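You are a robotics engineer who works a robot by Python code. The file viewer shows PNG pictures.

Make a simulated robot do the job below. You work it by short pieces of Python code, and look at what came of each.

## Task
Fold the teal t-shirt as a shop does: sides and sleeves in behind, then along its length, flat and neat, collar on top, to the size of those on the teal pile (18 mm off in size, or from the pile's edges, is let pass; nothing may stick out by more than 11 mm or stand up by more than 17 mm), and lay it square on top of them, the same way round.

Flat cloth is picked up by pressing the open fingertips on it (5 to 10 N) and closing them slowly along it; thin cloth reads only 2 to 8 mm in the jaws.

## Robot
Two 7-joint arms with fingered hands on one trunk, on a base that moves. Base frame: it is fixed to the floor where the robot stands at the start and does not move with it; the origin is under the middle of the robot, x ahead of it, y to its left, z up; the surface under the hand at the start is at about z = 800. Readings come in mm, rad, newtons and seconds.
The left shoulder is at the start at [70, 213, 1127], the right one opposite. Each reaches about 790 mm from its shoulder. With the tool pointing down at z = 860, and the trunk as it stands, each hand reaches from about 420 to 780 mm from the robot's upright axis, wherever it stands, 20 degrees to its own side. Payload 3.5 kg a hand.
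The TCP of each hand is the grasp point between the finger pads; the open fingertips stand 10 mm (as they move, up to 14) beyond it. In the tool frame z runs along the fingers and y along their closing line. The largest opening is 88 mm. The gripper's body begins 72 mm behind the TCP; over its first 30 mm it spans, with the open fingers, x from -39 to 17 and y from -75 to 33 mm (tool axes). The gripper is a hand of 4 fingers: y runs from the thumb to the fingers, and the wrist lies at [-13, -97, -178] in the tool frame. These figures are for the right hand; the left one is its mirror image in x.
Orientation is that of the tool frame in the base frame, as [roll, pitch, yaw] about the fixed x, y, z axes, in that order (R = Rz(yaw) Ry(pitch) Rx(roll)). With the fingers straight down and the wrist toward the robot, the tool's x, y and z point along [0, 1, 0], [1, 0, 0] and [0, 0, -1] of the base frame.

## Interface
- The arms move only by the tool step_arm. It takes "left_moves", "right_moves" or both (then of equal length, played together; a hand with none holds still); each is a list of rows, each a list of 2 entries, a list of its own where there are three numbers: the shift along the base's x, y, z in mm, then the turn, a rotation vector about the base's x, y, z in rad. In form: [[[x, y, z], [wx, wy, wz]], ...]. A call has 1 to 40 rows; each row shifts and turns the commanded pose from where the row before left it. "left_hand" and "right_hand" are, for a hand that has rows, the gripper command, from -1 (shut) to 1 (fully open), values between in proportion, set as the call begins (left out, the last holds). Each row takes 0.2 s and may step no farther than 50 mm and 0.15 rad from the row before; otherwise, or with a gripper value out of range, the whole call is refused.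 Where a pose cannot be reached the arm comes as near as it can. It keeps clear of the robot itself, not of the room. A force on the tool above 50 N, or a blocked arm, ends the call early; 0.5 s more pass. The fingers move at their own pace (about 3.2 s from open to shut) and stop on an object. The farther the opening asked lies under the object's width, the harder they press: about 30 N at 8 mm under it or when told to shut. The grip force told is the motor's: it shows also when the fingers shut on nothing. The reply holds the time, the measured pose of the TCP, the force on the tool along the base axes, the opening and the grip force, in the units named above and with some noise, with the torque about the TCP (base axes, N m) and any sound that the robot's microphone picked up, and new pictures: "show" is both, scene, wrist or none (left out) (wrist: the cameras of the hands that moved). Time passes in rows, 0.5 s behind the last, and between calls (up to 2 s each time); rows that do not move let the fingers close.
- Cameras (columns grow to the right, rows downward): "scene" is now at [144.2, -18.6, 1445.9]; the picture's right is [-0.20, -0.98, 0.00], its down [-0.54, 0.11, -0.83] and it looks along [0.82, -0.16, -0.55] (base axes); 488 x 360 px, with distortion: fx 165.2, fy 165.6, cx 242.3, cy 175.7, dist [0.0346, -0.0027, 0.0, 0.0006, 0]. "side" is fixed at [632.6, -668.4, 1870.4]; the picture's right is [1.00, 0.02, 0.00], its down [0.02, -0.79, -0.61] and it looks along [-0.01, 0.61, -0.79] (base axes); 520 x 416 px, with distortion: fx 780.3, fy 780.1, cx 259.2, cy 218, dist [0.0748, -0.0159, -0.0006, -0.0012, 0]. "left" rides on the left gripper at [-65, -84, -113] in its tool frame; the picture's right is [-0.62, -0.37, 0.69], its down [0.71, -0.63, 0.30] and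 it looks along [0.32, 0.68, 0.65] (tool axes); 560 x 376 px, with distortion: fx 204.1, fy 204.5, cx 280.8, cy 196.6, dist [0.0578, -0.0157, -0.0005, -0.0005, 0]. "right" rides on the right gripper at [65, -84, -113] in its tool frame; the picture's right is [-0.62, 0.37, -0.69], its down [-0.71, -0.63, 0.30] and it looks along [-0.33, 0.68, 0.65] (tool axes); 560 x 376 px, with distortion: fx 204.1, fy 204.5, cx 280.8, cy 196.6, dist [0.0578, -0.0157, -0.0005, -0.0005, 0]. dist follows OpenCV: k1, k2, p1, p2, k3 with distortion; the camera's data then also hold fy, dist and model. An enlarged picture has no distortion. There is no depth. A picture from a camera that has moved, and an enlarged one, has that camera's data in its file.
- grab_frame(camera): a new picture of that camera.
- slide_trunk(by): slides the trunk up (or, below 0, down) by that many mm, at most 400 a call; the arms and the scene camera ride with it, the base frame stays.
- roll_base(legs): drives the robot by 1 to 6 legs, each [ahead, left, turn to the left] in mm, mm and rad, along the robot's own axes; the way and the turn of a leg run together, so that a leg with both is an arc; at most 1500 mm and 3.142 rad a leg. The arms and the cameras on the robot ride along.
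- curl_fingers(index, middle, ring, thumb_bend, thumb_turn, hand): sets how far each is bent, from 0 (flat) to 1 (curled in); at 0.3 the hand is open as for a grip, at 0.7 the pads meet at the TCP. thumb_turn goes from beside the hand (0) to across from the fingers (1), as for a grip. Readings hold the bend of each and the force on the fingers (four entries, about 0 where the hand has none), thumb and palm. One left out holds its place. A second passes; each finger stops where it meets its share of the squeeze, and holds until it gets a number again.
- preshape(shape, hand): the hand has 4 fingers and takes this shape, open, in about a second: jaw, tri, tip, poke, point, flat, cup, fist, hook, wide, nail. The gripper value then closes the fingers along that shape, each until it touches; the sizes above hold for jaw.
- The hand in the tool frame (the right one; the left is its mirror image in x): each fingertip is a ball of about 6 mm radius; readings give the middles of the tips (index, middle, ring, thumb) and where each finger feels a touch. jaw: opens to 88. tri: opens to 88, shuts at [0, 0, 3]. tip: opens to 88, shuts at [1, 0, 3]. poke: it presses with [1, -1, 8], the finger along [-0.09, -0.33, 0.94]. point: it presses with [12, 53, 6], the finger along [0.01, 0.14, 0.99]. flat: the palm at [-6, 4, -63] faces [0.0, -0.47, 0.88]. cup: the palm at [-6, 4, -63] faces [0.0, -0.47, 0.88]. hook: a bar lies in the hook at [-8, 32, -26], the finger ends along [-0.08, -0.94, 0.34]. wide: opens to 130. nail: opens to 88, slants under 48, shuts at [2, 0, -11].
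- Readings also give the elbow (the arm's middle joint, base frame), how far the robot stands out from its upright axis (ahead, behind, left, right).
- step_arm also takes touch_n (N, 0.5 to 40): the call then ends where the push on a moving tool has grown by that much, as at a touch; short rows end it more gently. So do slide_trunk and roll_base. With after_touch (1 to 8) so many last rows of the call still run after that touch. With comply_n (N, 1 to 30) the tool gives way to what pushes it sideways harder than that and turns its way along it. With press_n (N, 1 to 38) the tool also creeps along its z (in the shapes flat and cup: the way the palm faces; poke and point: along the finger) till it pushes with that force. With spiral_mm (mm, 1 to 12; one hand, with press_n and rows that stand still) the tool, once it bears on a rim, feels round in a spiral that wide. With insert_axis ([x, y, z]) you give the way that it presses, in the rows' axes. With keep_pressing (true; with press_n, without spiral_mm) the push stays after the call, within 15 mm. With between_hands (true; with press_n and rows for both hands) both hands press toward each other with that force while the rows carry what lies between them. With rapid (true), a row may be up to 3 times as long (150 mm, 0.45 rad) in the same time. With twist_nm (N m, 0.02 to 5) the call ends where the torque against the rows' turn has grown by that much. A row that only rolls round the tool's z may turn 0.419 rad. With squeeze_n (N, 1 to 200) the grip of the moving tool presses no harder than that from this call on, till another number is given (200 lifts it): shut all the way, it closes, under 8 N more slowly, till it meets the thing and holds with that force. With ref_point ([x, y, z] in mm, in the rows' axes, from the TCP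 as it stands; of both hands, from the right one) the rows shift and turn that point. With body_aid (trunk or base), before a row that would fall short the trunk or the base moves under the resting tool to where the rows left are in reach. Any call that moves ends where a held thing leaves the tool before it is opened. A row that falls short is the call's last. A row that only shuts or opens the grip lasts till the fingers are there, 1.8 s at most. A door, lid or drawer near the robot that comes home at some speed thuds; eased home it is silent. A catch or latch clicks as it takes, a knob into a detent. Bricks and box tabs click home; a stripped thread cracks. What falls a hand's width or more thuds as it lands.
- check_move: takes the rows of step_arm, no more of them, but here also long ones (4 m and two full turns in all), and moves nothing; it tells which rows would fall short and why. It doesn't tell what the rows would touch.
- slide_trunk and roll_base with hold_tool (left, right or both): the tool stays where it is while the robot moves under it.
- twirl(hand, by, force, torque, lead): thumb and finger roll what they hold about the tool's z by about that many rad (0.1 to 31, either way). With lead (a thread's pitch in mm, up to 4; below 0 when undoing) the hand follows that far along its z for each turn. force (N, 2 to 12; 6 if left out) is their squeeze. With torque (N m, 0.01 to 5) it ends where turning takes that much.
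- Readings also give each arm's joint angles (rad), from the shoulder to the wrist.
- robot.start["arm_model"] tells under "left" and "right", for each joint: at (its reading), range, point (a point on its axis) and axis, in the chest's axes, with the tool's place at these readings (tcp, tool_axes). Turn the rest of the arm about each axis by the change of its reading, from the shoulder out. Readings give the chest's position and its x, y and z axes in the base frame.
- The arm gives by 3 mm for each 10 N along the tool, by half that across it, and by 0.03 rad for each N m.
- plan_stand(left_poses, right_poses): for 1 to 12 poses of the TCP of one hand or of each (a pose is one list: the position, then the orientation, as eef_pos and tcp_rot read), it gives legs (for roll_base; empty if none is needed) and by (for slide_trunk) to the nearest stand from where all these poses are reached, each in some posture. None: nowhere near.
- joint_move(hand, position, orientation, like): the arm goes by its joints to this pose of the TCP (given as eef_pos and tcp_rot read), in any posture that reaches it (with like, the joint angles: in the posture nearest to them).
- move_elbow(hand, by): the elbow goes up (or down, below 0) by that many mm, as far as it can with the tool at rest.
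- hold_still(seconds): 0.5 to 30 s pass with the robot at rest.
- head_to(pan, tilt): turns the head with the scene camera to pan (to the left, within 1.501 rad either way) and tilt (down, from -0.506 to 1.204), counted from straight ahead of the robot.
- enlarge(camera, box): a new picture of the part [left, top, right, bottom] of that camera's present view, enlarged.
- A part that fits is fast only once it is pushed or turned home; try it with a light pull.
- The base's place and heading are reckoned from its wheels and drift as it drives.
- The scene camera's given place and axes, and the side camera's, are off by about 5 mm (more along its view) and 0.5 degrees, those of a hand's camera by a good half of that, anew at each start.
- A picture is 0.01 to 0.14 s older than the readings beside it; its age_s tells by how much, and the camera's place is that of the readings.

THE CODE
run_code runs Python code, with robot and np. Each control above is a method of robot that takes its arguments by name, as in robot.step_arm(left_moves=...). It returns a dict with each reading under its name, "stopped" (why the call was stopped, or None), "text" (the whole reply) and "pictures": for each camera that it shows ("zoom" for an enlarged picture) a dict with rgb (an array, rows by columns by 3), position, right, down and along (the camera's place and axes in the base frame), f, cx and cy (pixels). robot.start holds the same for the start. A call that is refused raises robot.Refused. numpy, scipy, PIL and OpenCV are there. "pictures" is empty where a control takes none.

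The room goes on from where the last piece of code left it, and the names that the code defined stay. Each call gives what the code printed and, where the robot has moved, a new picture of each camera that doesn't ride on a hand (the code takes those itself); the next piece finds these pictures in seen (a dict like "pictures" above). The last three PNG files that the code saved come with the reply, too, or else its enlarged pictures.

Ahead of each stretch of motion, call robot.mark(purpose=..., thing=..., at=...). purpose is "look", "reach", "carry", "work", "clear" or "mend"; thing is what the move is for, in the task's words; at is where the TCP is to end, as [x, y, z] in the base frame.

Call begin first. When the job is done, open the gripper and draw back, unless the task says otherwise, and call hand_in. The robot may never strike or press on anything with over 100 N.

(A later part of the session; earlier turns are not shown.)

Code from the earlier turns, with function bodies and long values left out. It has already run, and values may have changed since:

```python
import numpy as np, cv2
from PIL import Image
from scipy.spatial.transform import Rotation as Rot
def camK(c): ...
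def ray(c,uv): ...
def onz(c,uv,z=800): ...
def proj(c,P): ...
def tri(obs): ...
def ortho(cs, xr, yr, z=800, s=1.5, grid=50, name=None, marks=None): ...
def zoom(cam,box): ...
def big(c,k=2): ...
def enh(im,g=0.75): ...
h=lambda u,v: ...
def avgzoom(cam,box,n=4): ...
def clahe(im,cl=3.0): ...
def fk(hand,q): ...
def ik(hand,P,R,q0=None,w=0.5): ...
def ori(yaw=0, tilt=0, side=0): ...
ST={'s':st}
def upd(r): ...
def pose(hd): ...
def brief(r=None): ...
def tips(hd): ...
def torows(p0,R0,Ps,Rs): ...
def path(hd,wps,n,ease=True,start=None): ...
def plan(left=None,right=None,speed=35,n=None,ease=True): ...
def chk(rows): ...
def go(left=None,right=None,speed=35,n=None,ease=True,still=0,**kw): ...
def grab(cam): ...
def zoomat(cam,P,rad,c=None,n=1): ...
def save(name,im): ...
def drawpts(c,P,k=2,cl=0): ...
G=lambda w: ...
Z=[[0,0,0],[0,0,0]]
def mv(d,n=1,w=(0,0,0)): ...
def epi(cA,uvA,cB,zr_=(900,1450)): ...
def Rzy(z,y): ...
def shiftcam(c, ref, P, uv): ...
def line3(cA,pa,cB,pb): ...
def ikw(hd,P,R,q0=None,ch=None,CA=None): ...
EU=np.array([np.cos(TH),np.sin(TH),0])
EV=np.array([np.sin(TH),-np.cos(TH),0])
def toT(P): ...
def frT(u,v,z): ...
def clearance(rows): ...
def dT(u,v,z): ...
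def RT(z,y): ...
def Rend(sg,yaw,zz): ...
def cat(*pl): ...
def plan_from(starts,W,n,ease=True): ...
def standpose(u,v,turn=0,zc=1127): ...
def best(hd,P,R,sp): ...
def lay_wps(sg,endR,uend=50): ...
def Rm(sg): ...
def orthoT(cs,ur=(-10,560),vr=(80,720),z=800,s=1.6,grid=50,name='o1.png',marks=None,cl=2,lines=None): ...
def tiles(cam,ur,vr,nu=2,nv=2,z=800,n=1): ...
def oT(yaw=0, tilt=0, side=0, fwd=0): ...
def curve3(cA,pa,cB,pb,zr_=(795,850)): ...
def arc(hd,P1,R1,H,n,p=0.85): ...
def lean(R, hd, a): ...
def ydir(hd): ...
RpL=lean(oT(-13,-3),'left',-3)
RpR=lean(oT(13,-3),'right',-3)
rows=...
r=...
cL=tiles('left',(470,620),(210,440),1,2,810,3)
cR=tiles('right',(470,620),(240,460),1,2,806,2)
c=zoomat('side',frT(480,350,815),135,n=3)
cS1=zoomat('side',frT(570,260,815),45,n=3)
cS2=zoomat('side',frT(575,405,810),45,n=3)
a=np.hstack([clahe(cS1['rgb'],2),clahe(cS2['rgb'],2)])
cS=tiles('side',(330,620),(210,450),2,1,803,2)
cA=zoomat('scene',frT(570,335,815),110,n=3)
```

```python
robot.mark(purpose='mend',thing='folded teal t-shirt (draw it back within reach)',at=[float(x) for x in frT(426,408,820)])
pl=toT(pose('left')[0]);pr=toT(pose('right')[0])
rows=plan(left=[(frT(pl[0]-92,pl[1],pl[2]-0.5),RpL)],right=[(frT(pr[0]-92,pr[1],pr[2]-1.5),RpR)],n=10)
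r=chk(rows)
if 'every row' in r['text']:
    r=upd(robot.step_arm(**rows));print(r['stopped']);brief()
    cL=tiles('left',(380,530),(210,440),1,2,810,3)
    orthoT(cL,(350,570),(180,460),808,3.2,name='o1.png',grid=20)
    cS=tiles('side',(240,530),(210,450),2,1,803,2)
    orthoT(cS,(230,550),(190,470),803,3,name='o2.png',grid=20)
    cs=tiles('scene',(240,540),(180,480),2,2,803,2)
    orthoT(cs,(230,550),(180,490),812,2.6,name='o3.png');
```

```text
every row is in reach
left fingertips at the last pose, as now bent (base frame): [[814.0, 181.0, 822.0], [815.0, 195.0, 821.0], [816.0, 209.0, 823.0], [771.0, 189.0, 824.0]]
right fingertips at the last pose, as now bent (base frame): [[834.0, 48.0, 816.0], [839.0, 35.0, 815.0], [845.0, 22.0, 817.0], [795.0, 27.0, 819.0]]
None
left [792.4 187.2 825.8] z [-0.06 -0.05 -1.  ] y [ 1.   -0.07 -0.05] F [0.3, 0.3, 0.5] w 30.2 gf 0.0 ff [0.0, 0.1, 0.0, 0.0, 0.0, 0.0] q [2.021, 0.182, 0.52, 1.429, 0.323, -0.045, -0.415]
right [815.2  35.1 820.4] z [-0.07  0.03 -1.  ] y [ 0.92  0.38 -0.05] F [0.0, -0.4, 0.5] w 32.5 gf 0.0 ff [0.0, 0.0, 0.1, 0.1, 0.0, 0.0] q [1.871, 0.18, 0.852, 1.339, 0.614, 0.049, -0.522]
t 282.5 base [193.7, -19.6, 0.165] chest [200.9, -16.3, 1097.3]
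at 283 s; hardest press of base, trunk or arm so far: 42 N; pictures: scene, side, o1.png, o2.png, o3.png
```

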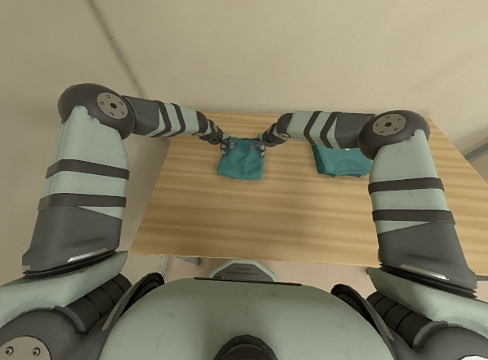

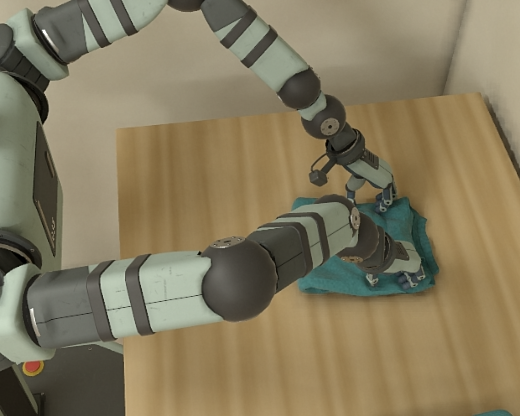

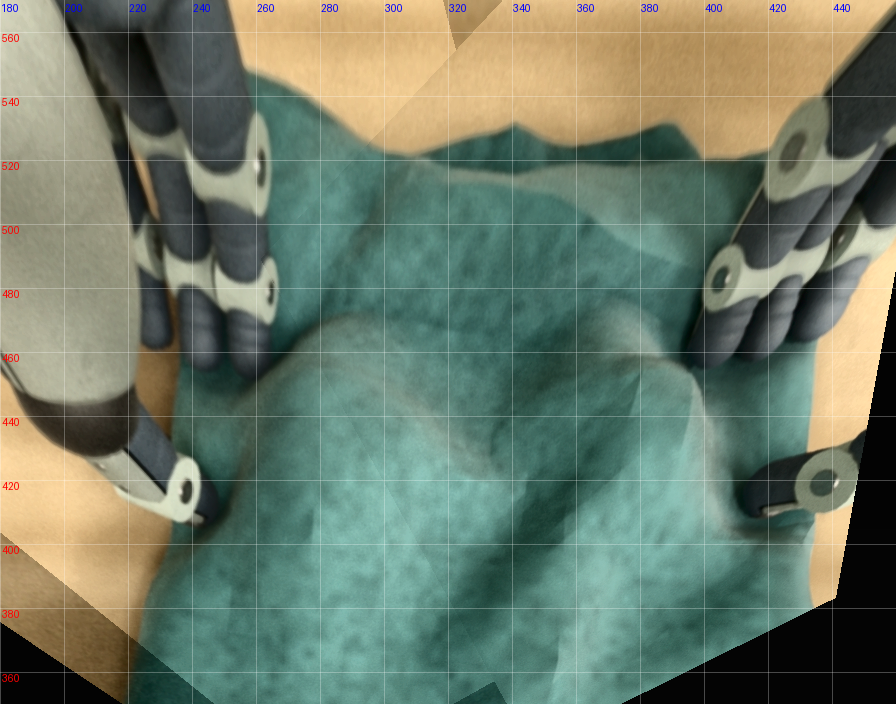

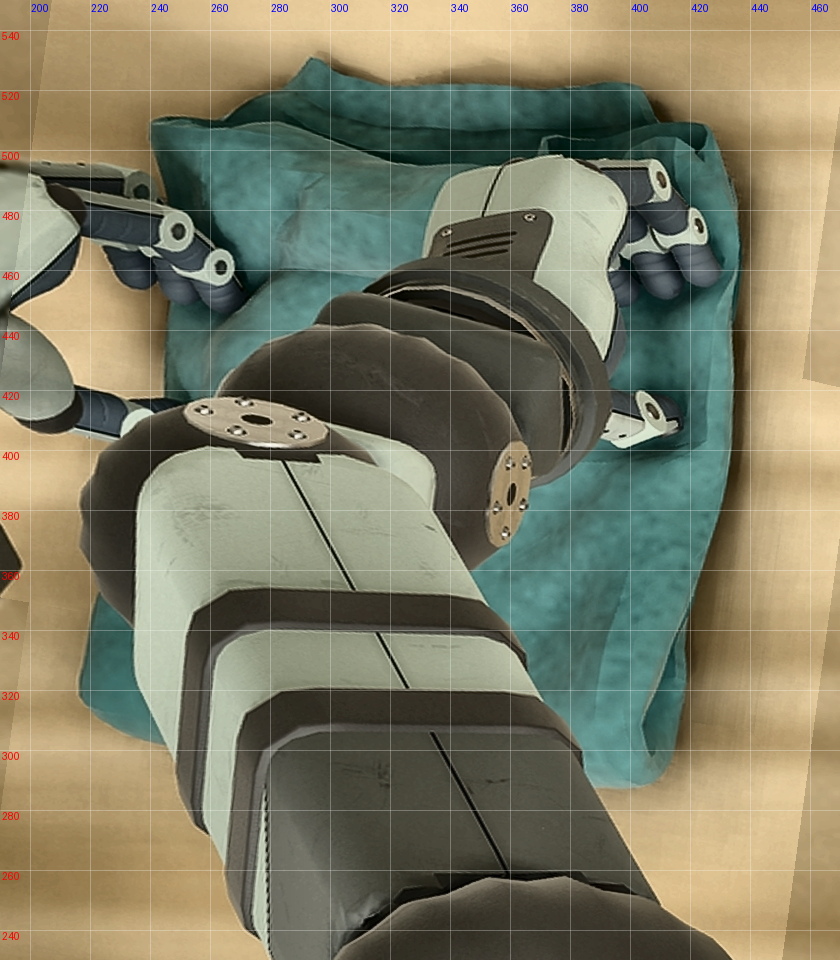

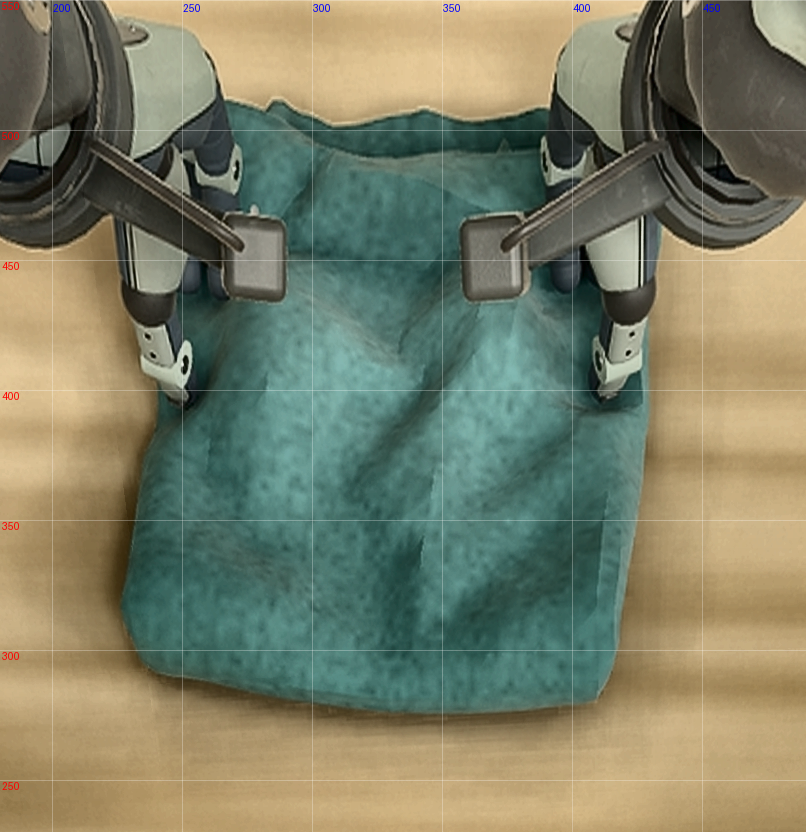

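```python
RpL=lean(oT(-14,-9),'left',-3);RpR=lean(oT(12,-9),'right',-3)
robot.mark(purpose='reach',thing='collar-end corners of the folded teal t-shirt',at=[float(x) for x in frT(486,408,814)])
rows=plan(left=[(frT(428,253,856),pose('left')[1]),(frT(490,255,860),RpL)],right=[(frT(427,408,851),pose('right')[1]),(frT(484,408,856),RpR)],n=9)
r=chk(rows);clearance(rows)
if 'every row' in r['text']:
    r=upd(robot.step_arm(**rows,left_hand=G(40),right_hand=G(40)));print(r['stopped']);brief()
    print(toT(tips('left')).round(),toT(tips('right')).round())
    cL=tiles('left',(400,550),(210,440),1,2,810,3)
    orthoT(cL,(380,580),(180,460),808,3.2,name='o1.png',grid=20)
    cR=tiles('right',(400,550),(230,460),1,2,806,2)
    orthoT(cR,(380,580),(200,480),804,3.2,name='o2.png',grid=20)
    cS=tiles('side',(240,530),(210,450),2,1,803,2)
    orthoT(cS,(230,550),(190,470),803,3,name='o3.png',grid=20)
    print(toT(cL[0]['position']),toT(cR[0]['position']))
```

```text
every row is in reach
left fingertips at the last pose, as now bent (base frame): [[878.0, 189.0, 853.0], [879.0, 203.0, 853.0], [880.0, 217.0, 855.0], [835.0, 198.0, 860.0]]
right fingertips at the last pose, as now bent (base frame): [[893.0, 56.0, 850.0], [898.0, 43.0, 848.0], [903.0, 30.0, 850.0], [855.0, 36.0, 857.0]]
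left min elbow/wrist v 106 (wall touch at -157) min z 1017 end q [ 1.87  0.    0.46  0.81  0.35 -0.56 -0.47] err 0.0
right min elbow/wrist v 443 (wall touch at -157) min z 1011 end q [ 1.79 -0.07  0.72  0.69  0.65 -0.47 -0.62] err 0.0
None
left [857.6 195.2 859.4] z [-0.15 -0.04 -0.99] y [ 0.98 -0.09 -0.15] F [-0.3, -0.2, 0.1] w 38.7 gf 0.1 ff [0.0, 0.0, 0.0, 0.1, 0.0, 0.1] q [1.883, 0.01, 0.469, 0.843, 0.356, -0.531, -0.471]
right [875.2  43.9 855.7] z [-0.16 -0.   -0.99] y [ 0.92  0.36 -0.15] F [0.0, -0.2, 0.1] w 40.3 gf 0.0 ff [0.0, 0.1, 0.1, 0.1, 0.1, 0.0] q [1.799, -0.051, 0.756, 0.724, 0.672, -0.429, -0.632]
t 286.1 base [193.7, -19.6, 0.165] chest [201.4, -16.2, 1097.3]
[[514. 267. 853.]
 [519. 254. 852.]
 [522. 240. 854.]
 [465. 249. 860.]] [[509. 398. 849.]
 [512. 411. 847.]
 [515. 425. 849.]
 [458. 414. 858.]]
[413.42654131 297.02515877 986.9       ] [408.44239369 364.18212619 984.6       ]
at 286 s; hardest press of base, trunk or arm so far: 42 N; pictures: scene, side, o1.png, o2.png, o3.png
```

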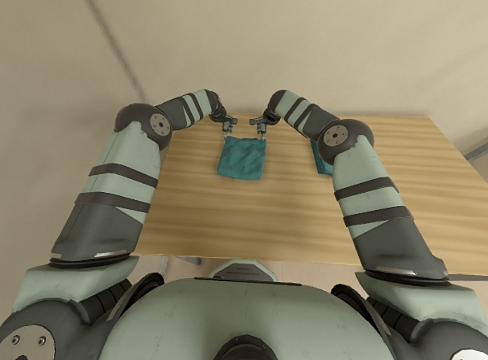

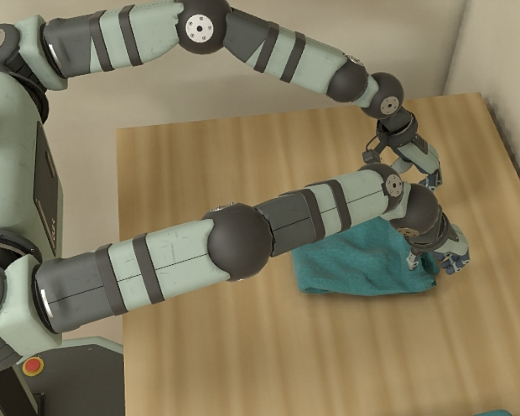

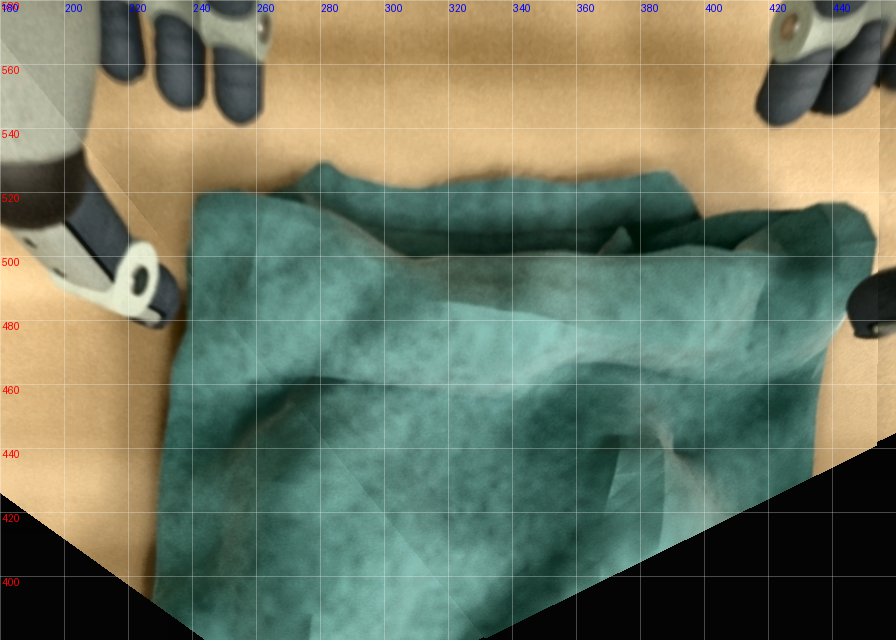

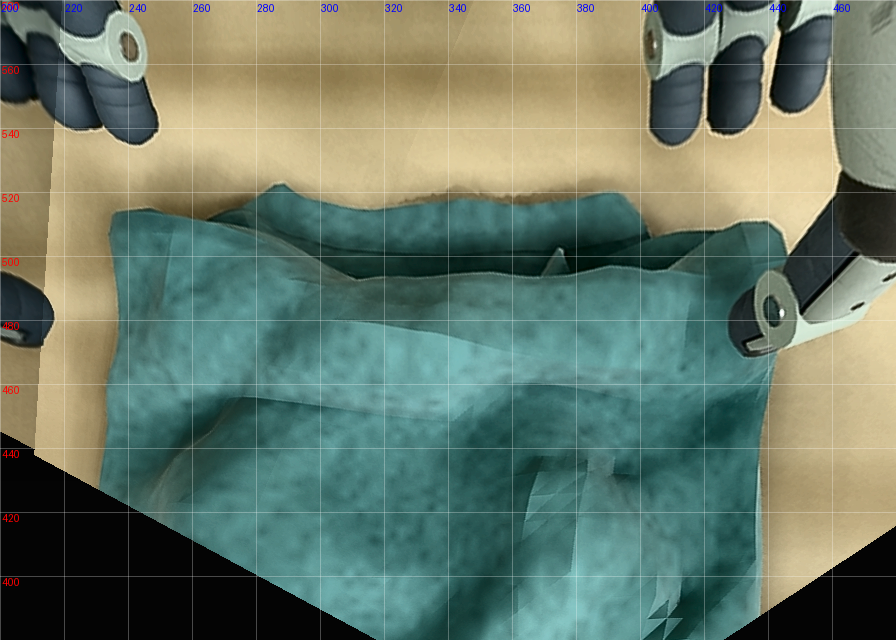

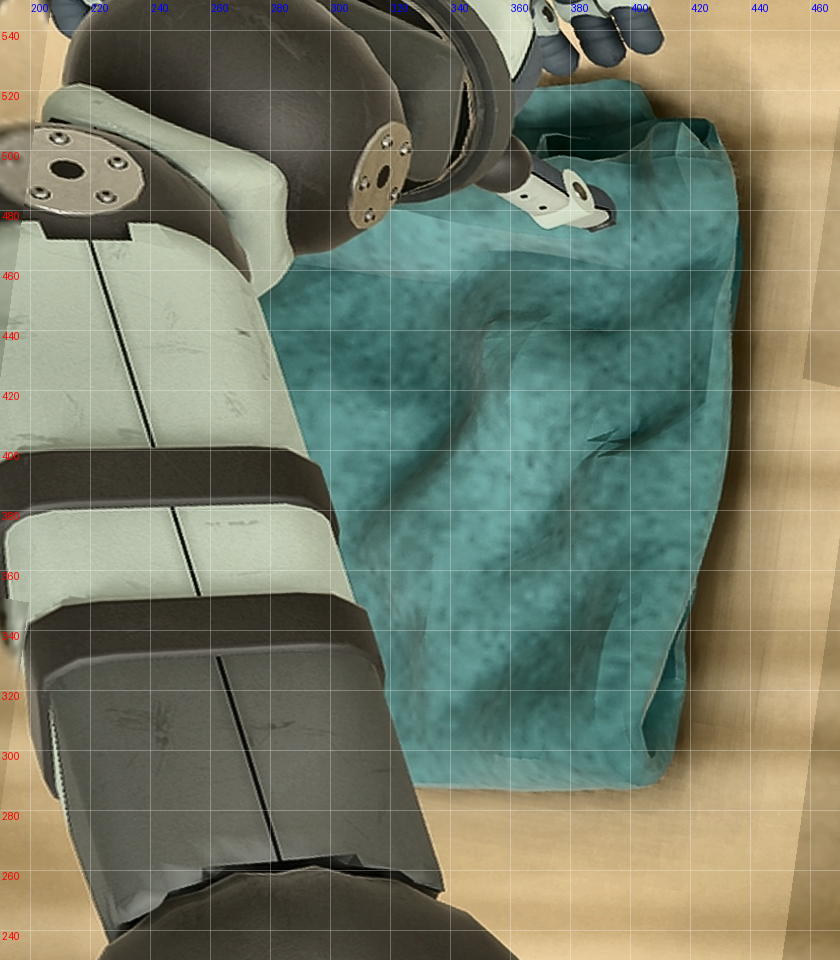

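```python
rows=plan(left=[(frT(492,261,823),RpL)],right=[(frT(484,408,820),RpR)],n=5)
r=chk(rows)
if 'every row' in r['text']:
    r=upd(robot.step_arm(**rows));print(r['stopped']);brief()
    r=upd(robot.step_arm(left_moves=[Z]*7,right_moves=[Z]*7,press_n=7));print(r['stopped']);brief()
    print(toT(tips('left')).round(1),toT(tips('right')).round(1))
    print(ST['s']['left_moment'],ST['s']['right_moment'])
    c=zoomat('left',frT(492,265,815),55,n=3);Image.fromarray(clahe(c['rgb'],2)).resize((1120,752),Image.LANCZOS).save('o1.png')
    c=zoomat('right',frT(484,404,812),55,n=2);Image.fromarray(clahe(c['rgb'],2)).resize((1120,752),Image.LANCZOS).save('o2.png')
    c=zoomat('side',frT(484,404,812),50,n=3);Image.fromarray(clahe(c['rgb'],2)).resize((1040,832),Image.LANCZOS).save('o3.png')
```

```text
every row is in reach
left fingertips at the last pose, as now bent (base frame): [[883.0, 184.0, 816.0], [885.0, 197.0, 815.0], [886.0, 212.0, 818.0], [831.0, 193.0, 825.0]]
right fingertips at the last pose, as now bent (base frame): [[896.0, 57.0, 813.0], [902.0, 45.0, 811.0], [907.0, 32.0, 814.0], [849.0, 34.0, 823.0]]
None
left [858.2 190.2 823.6] z [-0.17 -0.04 -0.99] y [ 0.98 -0.08 -0.16] F [-0.1, 0.1, 0.3] w 38.7 gf 0.0 ff [0.1, 0.1, 0.0, 0.0, 0.0, 0.0] q [1.791, -0.016, 0.456, 0.771, 0.337, -0.517, -0.459]
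right [874.7  43.5 819.7] z [-0.17 -0.   -0.99] y [ 0.92  0.36 -0.16] F [0.1, -0.2, 0.3] w 40.3 gf 0.0 ff [0.0, 0.0, 0.0, 0.2, 0.1, 0.1] q [1.716, -0.072, 0.726, 0.667, 0.627, -0.422, -0.628]
t 288.2 base [193.7, -19.6, 0.165] chest [201.4, -16.3, 1097.3]
None
left [857.5 191.2 817.9] z [-0.15 -0.04 -0.99] y [ 0.99 -0.08 -0.15] F [0.4, 1.0, 7.1] w 40.3 gf 0.1 ff [0.0, 0.1, 0.1, 0.0, 0.1, 0.0] q [1.777, -0.012, 0.456, 0.771, 0.326, -0.494, -0.457]
right [873.7  43.9 812.6] z [-0.16 -0.   -0.99] y [ 0.92  0.35 -0.15] F [0.8, -0.5, 8.3] w 38.5 gf 0.1 ff [0.0, 0.1, 0.1, 0.0, 0.1, 0.0] q [1.698, -0.073, 0.723, 0.667, 0.614, -0.398, -0.623]
t 290.3 base [193.7, -19.6, 0.165] chest [199.0, -16.9, 1097.5]
[[513.8 270.7 810.4]
 [518.5 257.7 810. ]
 [521.5 244.  812.7]
 [464.1 253.3 818.9]] [[505.8 396.6 805.6]
 [510.4 410.9 804.3]
 [513.8 424.8 805.7]
 [456.7 413.1 813.9]]
[-0.06, -0.13, -0.01] [0.12, -0.06, 0.03]
at 290 s; hardest press of base, trunk or arm so far: 42 N; pictures: scene, side, o1.png, o2.png, o3.png
```

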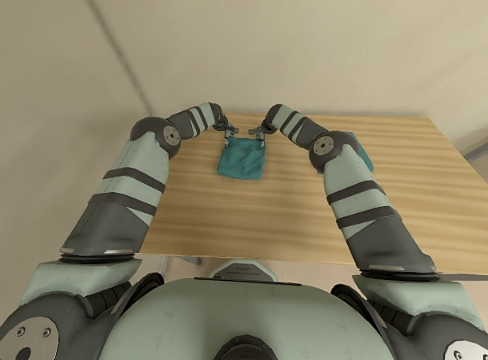

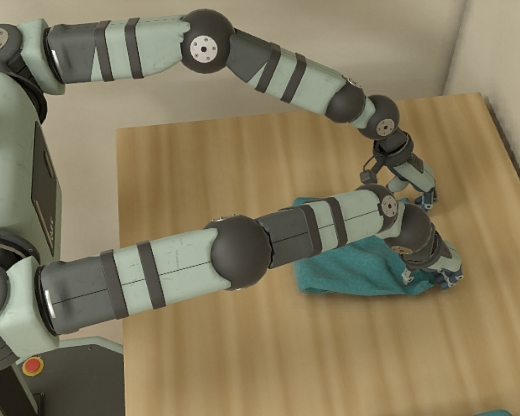

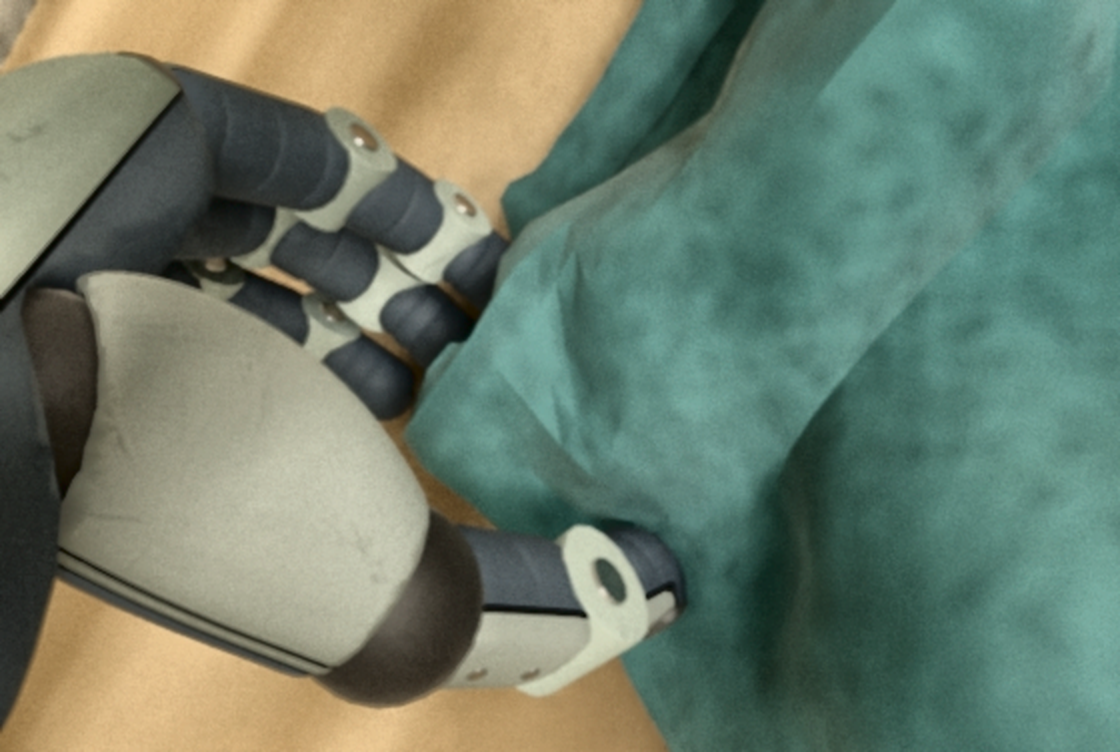

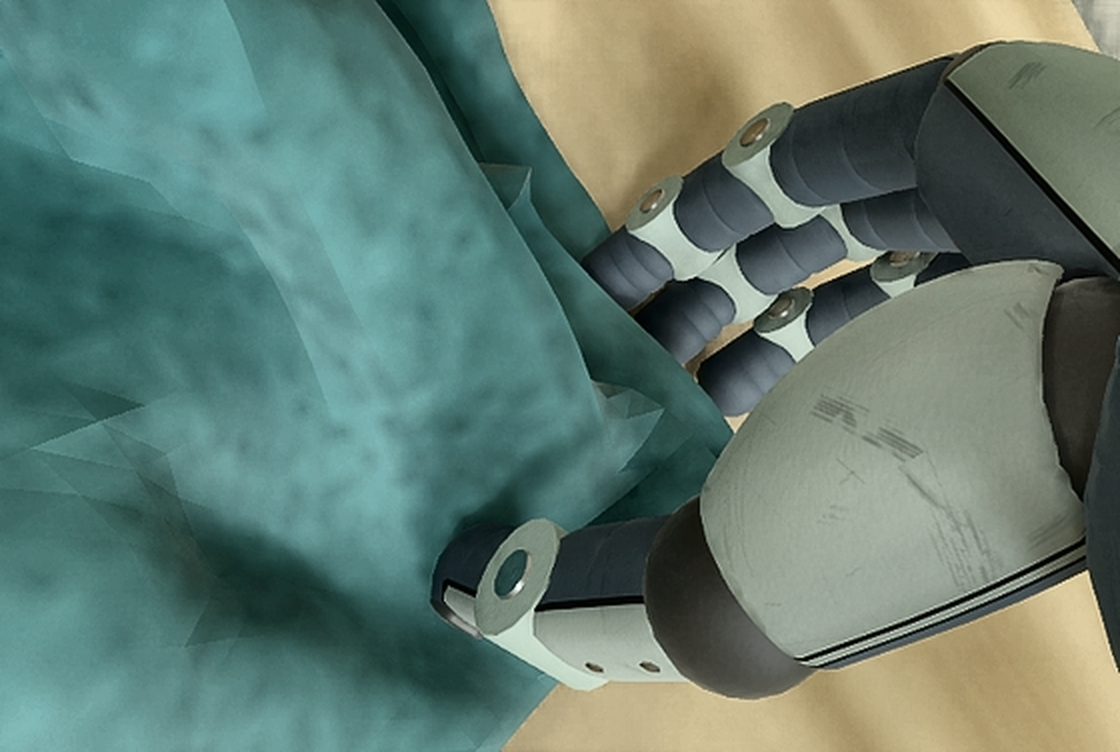

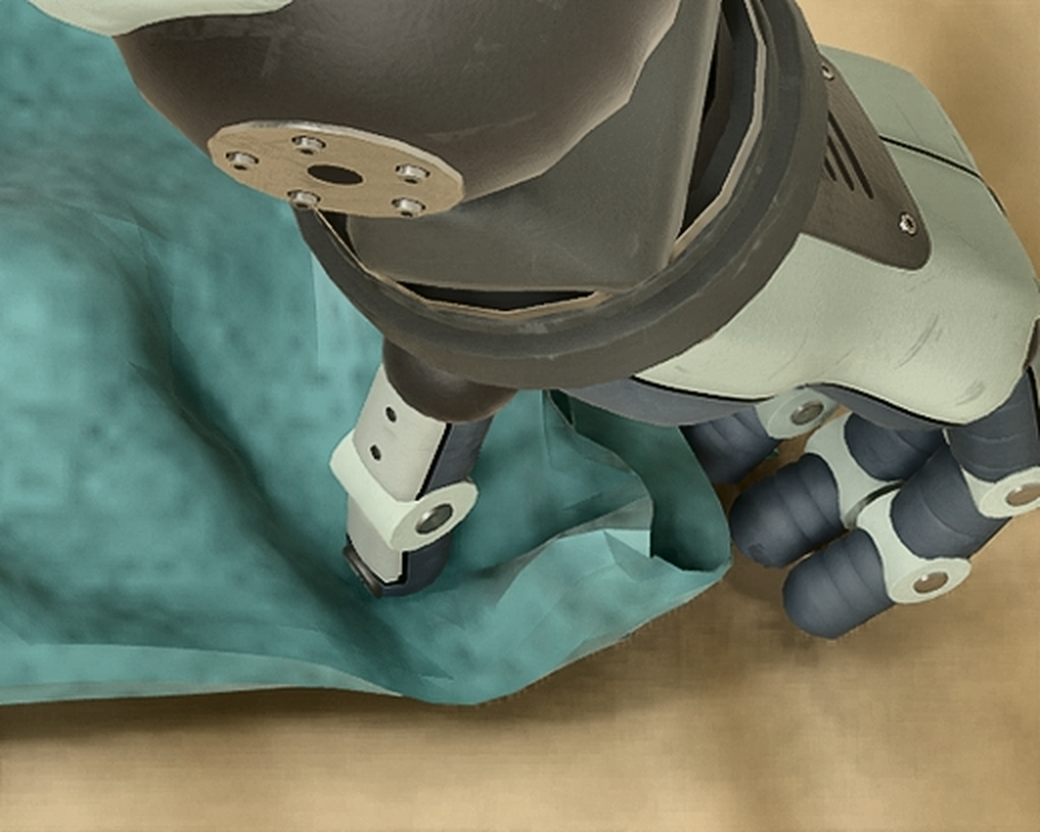

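```python
r=upd(robot.step_arm(left_moves=mv(-18*ydir('left'),8)+[Z]*2,right_moves=mv(-18*ydir('right'),8)+[Z]*2,press_n=7,left_hand=-1,right_hand=-1));print(r['stopped']);brief()
print(toT(tips('left')).round(1),toT(tips('right')).round(1))
robot.mark(purpose='carry',thing='folded teal t-shirt onto the pile',at=[float(x) for x in frT(340,840,850)])
r=upd(robot.step_arm(left_moves=mv(dT(-14,0,45),4),right_moves=mv(dT(-14,0,45),4)));print(r['stopped']);brief()
c=zoomat('left',pose('left')[0]+dT(0,30,-15),80,n=3);Image.fromarray(clahe(c['rgb'],2)).resize((1120,752),Image.LANCZOS).save('o1.png')
c=zoomat('right',pose('right')[0]+dT(0,-30,-15),80,n=2);Image.fromarray(clahe(c['rgb'],2)).resize((1120,752),Image.LANCZOS).save('o2.png')
c=zoomat('side',frT(440,380,830),100,n=3);Image.fromarray(clahe(c['rgb'],2)).resize((1040,832),Image.LANCZOS).save('o3.png')
```

```text
None
left [838.2 191.3 816.9] z [-0.16 -0.04 -0.99] y [ 0.98 -0.08 -0.16] F [-1.3, 0.1, 7.3] w 0.0 gf 29.4 ff [0.1, 0.1, 0.1, 0.0, 0.0, 0.0] q [1.843, 0.035, 0.475, 0.944, 0.332, -0.408, -0.449]
right [855.2  36.7 812.8] z [-0.17 -0.01 -0.99] y [ 0.92  0.35 -0.16] F [-0.5, -0.5, 7.3] w 0.0 gf 30.0 ff [0.1, 0.0, 0.0, 0.0, 0.1, 0.1] q [1.763, 0.005, 0.768, 0.874, 0.63, -0.293, -0.595]
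t 292.9 base [193.7, -19.6, 0.165] chest [198.5, -17.1, 1097.4]
[[476.7 262.8 811.9]
 [474.8 248.  813.4]
 [475.5 233.3 814.7]
 [461.2 255.3 815.4]] [[467.  405.9 808. ]
 [468.9 419.5 807.3]
 [466.8 434.1 812. ]
 [452.7 412.  811.4]]
None
left [823.8 189.4 857. ] z [-0.17 -0.04 -0.99] y [ 0.98 -0.08 -0.16] F [0.2, -0.4, -0.1] w 0.0 gf 29.4 ff [0.0, 0.0, 0.0, 0.0, 0.0, 0.1] q [1.995, 0.075, 0.494, 1.124, 0.365, -0.391, -0.426]
right [841.   34.1 853. ] z [-0.17 -0.01 -0.99] y [ 0.92  0.35 -0.16] F [0.4, 0.4, 0.0] w 0.0 gf 30.2 ff [0.0, 0.0, 0.0, 0.0, 0.0, 0.0] q [1.895, 0.068, 0.806, 1.061, 0.684, -0.264, -0.553]
t 294.6 base [193.7, -19.6, 0.165] chest [201.3, -16.6, 1097.3]
at 298 s; hardest press of base, trunk or arm so far: 42 N; pictures: scene, side, o1.png, o2.png, o3.png
```

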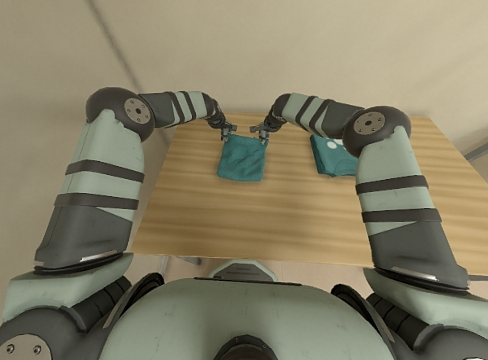

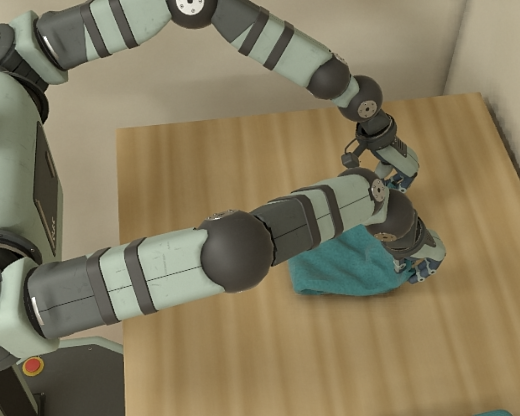

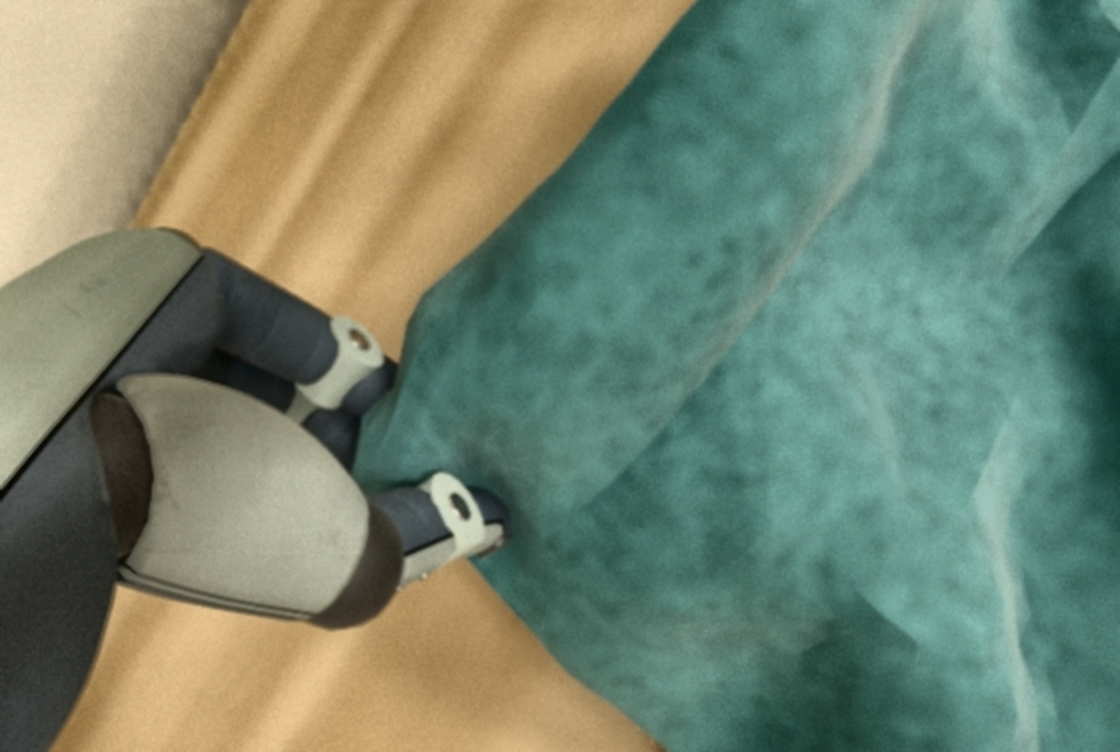

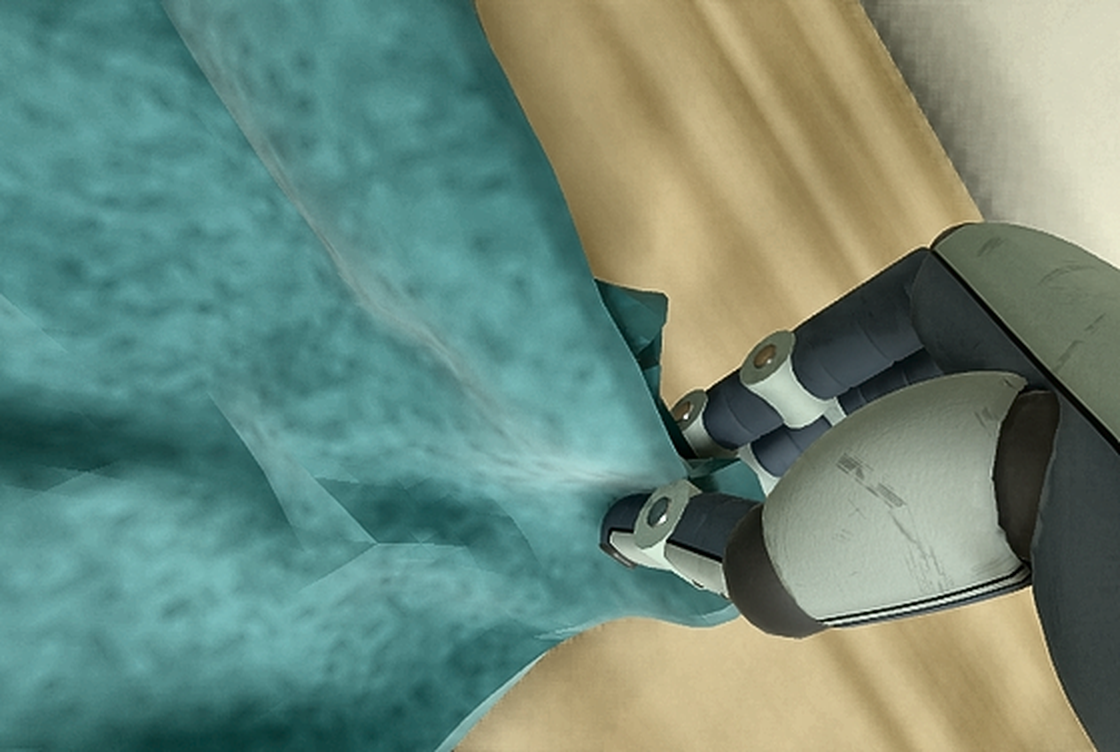

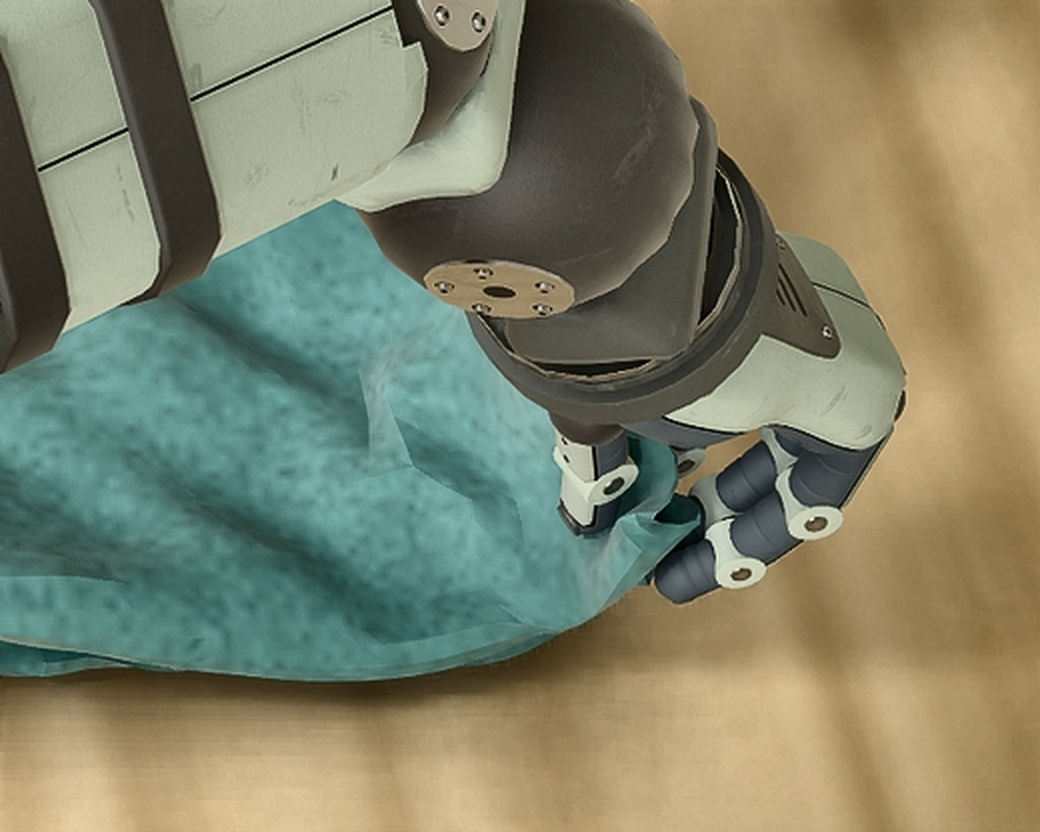

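```python
def fwd(R,a): return Rot.from_rotvec(EV*np.radians(a)).as_matrix()@R
RuL=fwd(RpL,24);RuR=fwd(RpR,24)
print(np.round([RuL[:,2]@EU,RuL[:,2]@EV,RuL[2,2]],2),toT(pose('left')[0]).round(),toT(pose('right')[0]).round())
pl=toT(pose('left')[0]);pr=toT(pose('right')[0])
rows=plan(left=[(frT(452,pl[1]-1,980),fwd(RpL,12)),(frT(500,pl[1]-2,1088),RuL)],right=[(frT(445,pr[1]+1,976),fwd(RpR,12)),(frT(493,pr[1]+2,1084),RuR)],n=16)
r=chk(rows);clearance(rows)
if 'every row' in r['text']:
    r=upd(robot.step_arm(**rows));print(r['stopped']);brief()
    c=zoomat('scene',frT(490,335,980),150,n=3);Image.fromarray(clahe(c['rgb'],2)).resize((976,720),Image.LANCZOS).save('o1.png')
    c=zoomat('side',frT(490,335,980),150,n=3);Image.fromarray(clahe(c['rgb'],2)).resize((1040,832),Image.LANCZOS).save('o2.png')
    csP=tiles('scene',(280,600),(630,900),2,2,820,3)
    orthoT(csP,(270,600),(620,920),826,3,name='o3.png',grid=20)
```

```text
[ 0.25  0.01 -0.97] [457. 256. 857.] [449. 412. 853.]
every row is in reach
left fingertips at the last pose, as now bent (base frame): [[873.0, 193.0, 1085.0], [871.0, 207.0, 1085.0], [868.0, 221.0, 1088.0], [859.0, 198.0, 1083.0]]
right fingertips at the last pose, as now bent (base frame): [[888.0, 46.0, 1081.0], [892.0, 32.0, 1082.0], [892.0, 18.0, 1085.0], [875.0, 38.0, 1079.0]]
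left min elbow/wrist v 113 (wall touch at -157) min z 1056 end q [ 2.38  0.12  0.54  1.19  0.39 -0.3  -0.46] err 0.0
right min elbow/wrist v 447 (wall touch at -157) min z 1052 end q [ 2.27  0.12  0.88  1.14  0.71 -0.16 -0.58] err 0.0
None
left [ 866.3  198.4 1087.5] z [ 0.25  0.03 -0.97] y [ 0.97 -0.09  0.24] F [0.5, -1.1, 0.4] w 0.0 gf 29.7 ff [0.0, 0.1, 0.1, 0.0, 0.0, 0.0] q [2.4, 0.11, 0.517, 1.204, 0.37, -0.304, -0.442]
right [ 884.1   38.9 1083.9] z [ 0.25  0.06 -0.97] y [0.9  0.35 0.25] F [0.1, 0.9, -0.2] w 0.0 gf 29.7 ff [0.0, 0.0, 0.1, 0.0, 0.0, 0.0] q [2.286, 0.131, 0.876, 1.161, 0.716, -0.148, -0.569]
t 304.7 base [193.7, -19.6, 0.165] chest [200.7, -16.6, 1096.2]
at 306 s; hardest press of base, trunk or arm so far: 42 N; pictures: scene, side, o1.png, o2.png, o3.png
```

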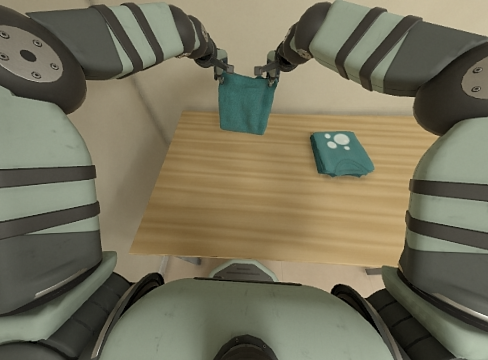

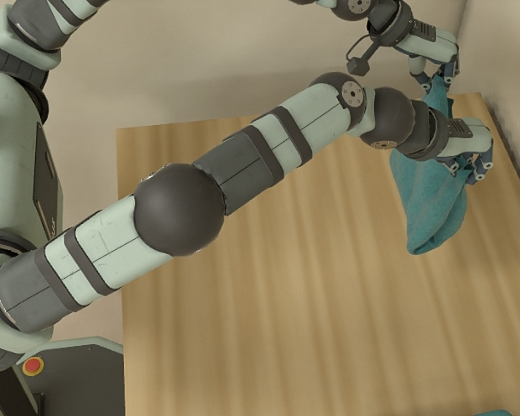

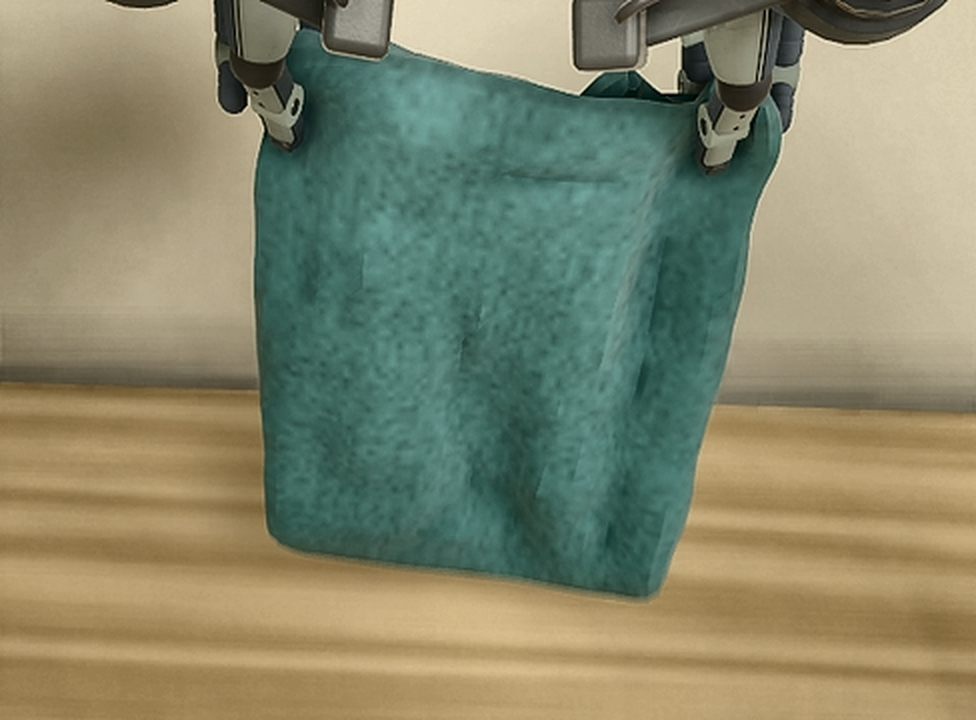

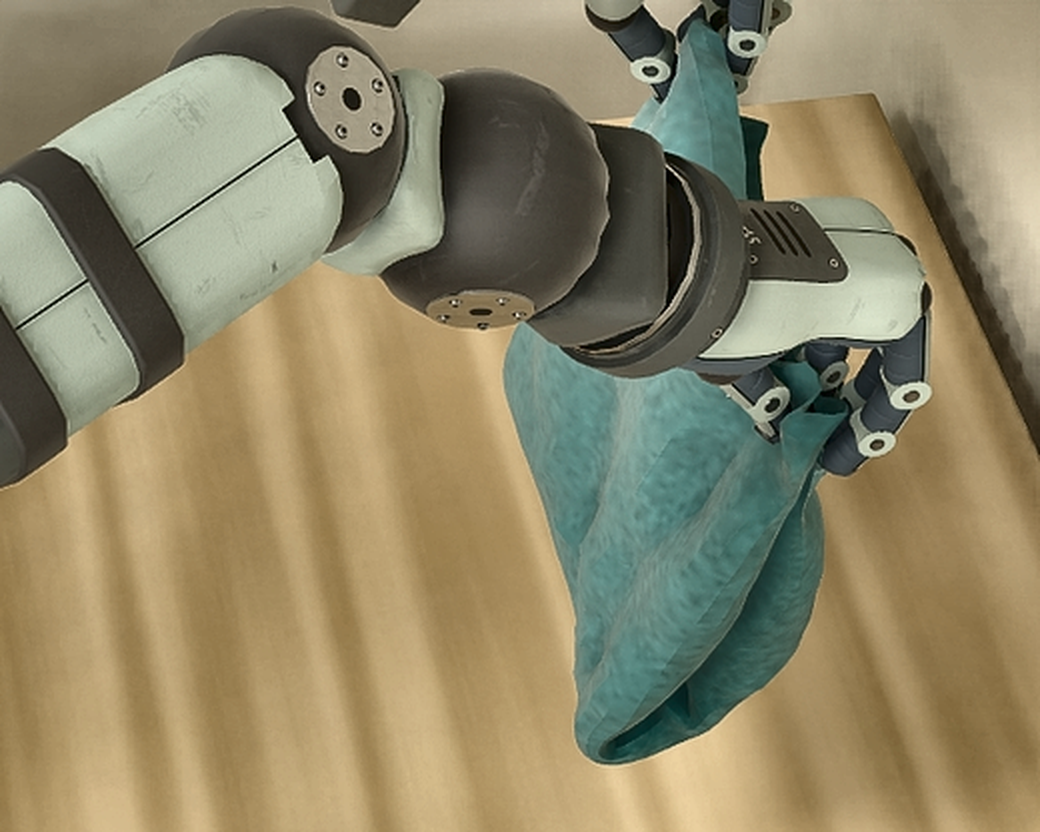

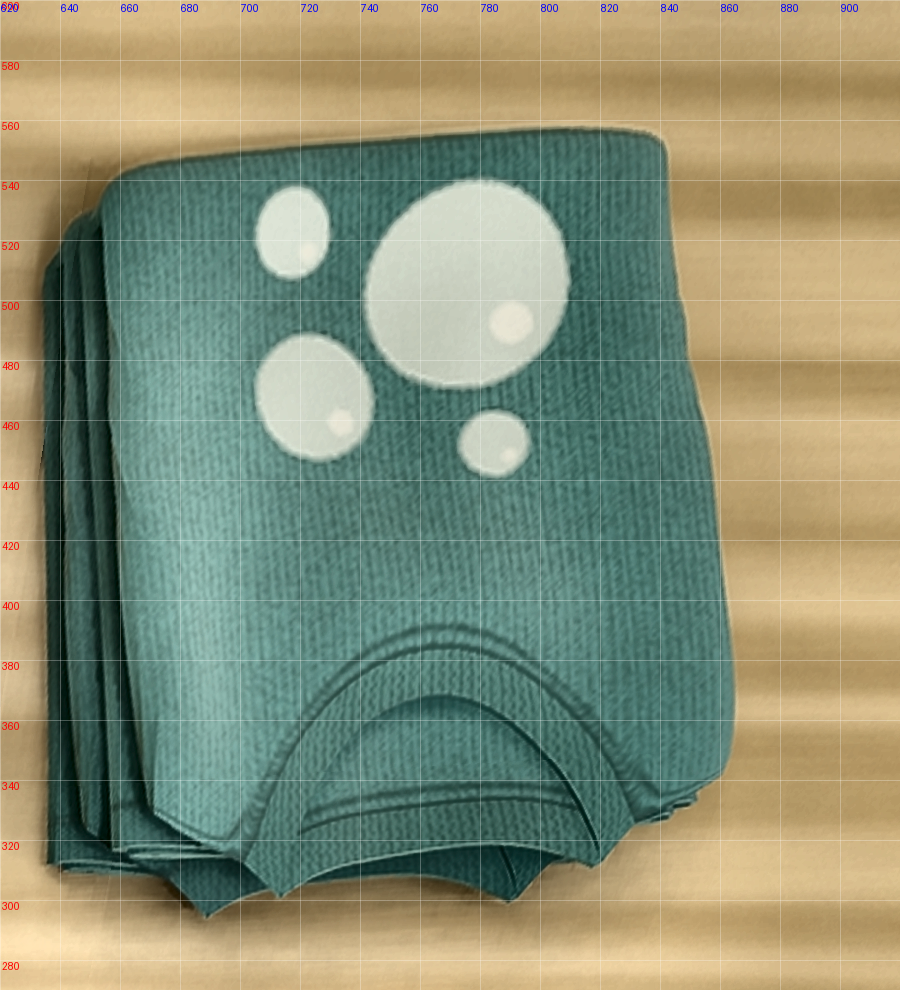

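```python
c=grab('scene')
z=avgzoom('scene',[280,120,488,273],2);Image.fromarray(clahe(z['rgb'],2)).resize((976,720),Image.LANCZOS).save('o1.png')
import glob,os
print(toT(onz(c,(367,270),20)).round(),toT(onz(c,(380,268),20)).round())
# right-hand camera view of the pile, for its height
cPr=zoomat('left',frT(430,760,820),170,n=3);Image.fromarray(clahe(cPr['rgb'],2)).resize((1120,752),Image.LANCZOS).save('o2.png')
cPs=zoomat('scene',frT(430,760,820),140,n=4);Image.fromarray(clahe(cPs['rgb'],2)).resize((976,720),Image.LANCZOS).save('o3.png')
c0=robot.start['pictures']['scene']
print([toT(onz(c,p,800)).round().tolist() for p in ((410,115),(128,253),(182,112))])
```

```text
[  62. 1225.   20.] [  81. 1319.   20.]
[[719.0, 1182.0, 800.0], [-9.0, -9.0, 800.0], [690.0, -15.0, 800.0]]
at 306 s; hardest press of base, trunk or arm so far: 42 N; pictures: o1.png, o2.png, o3.png
```

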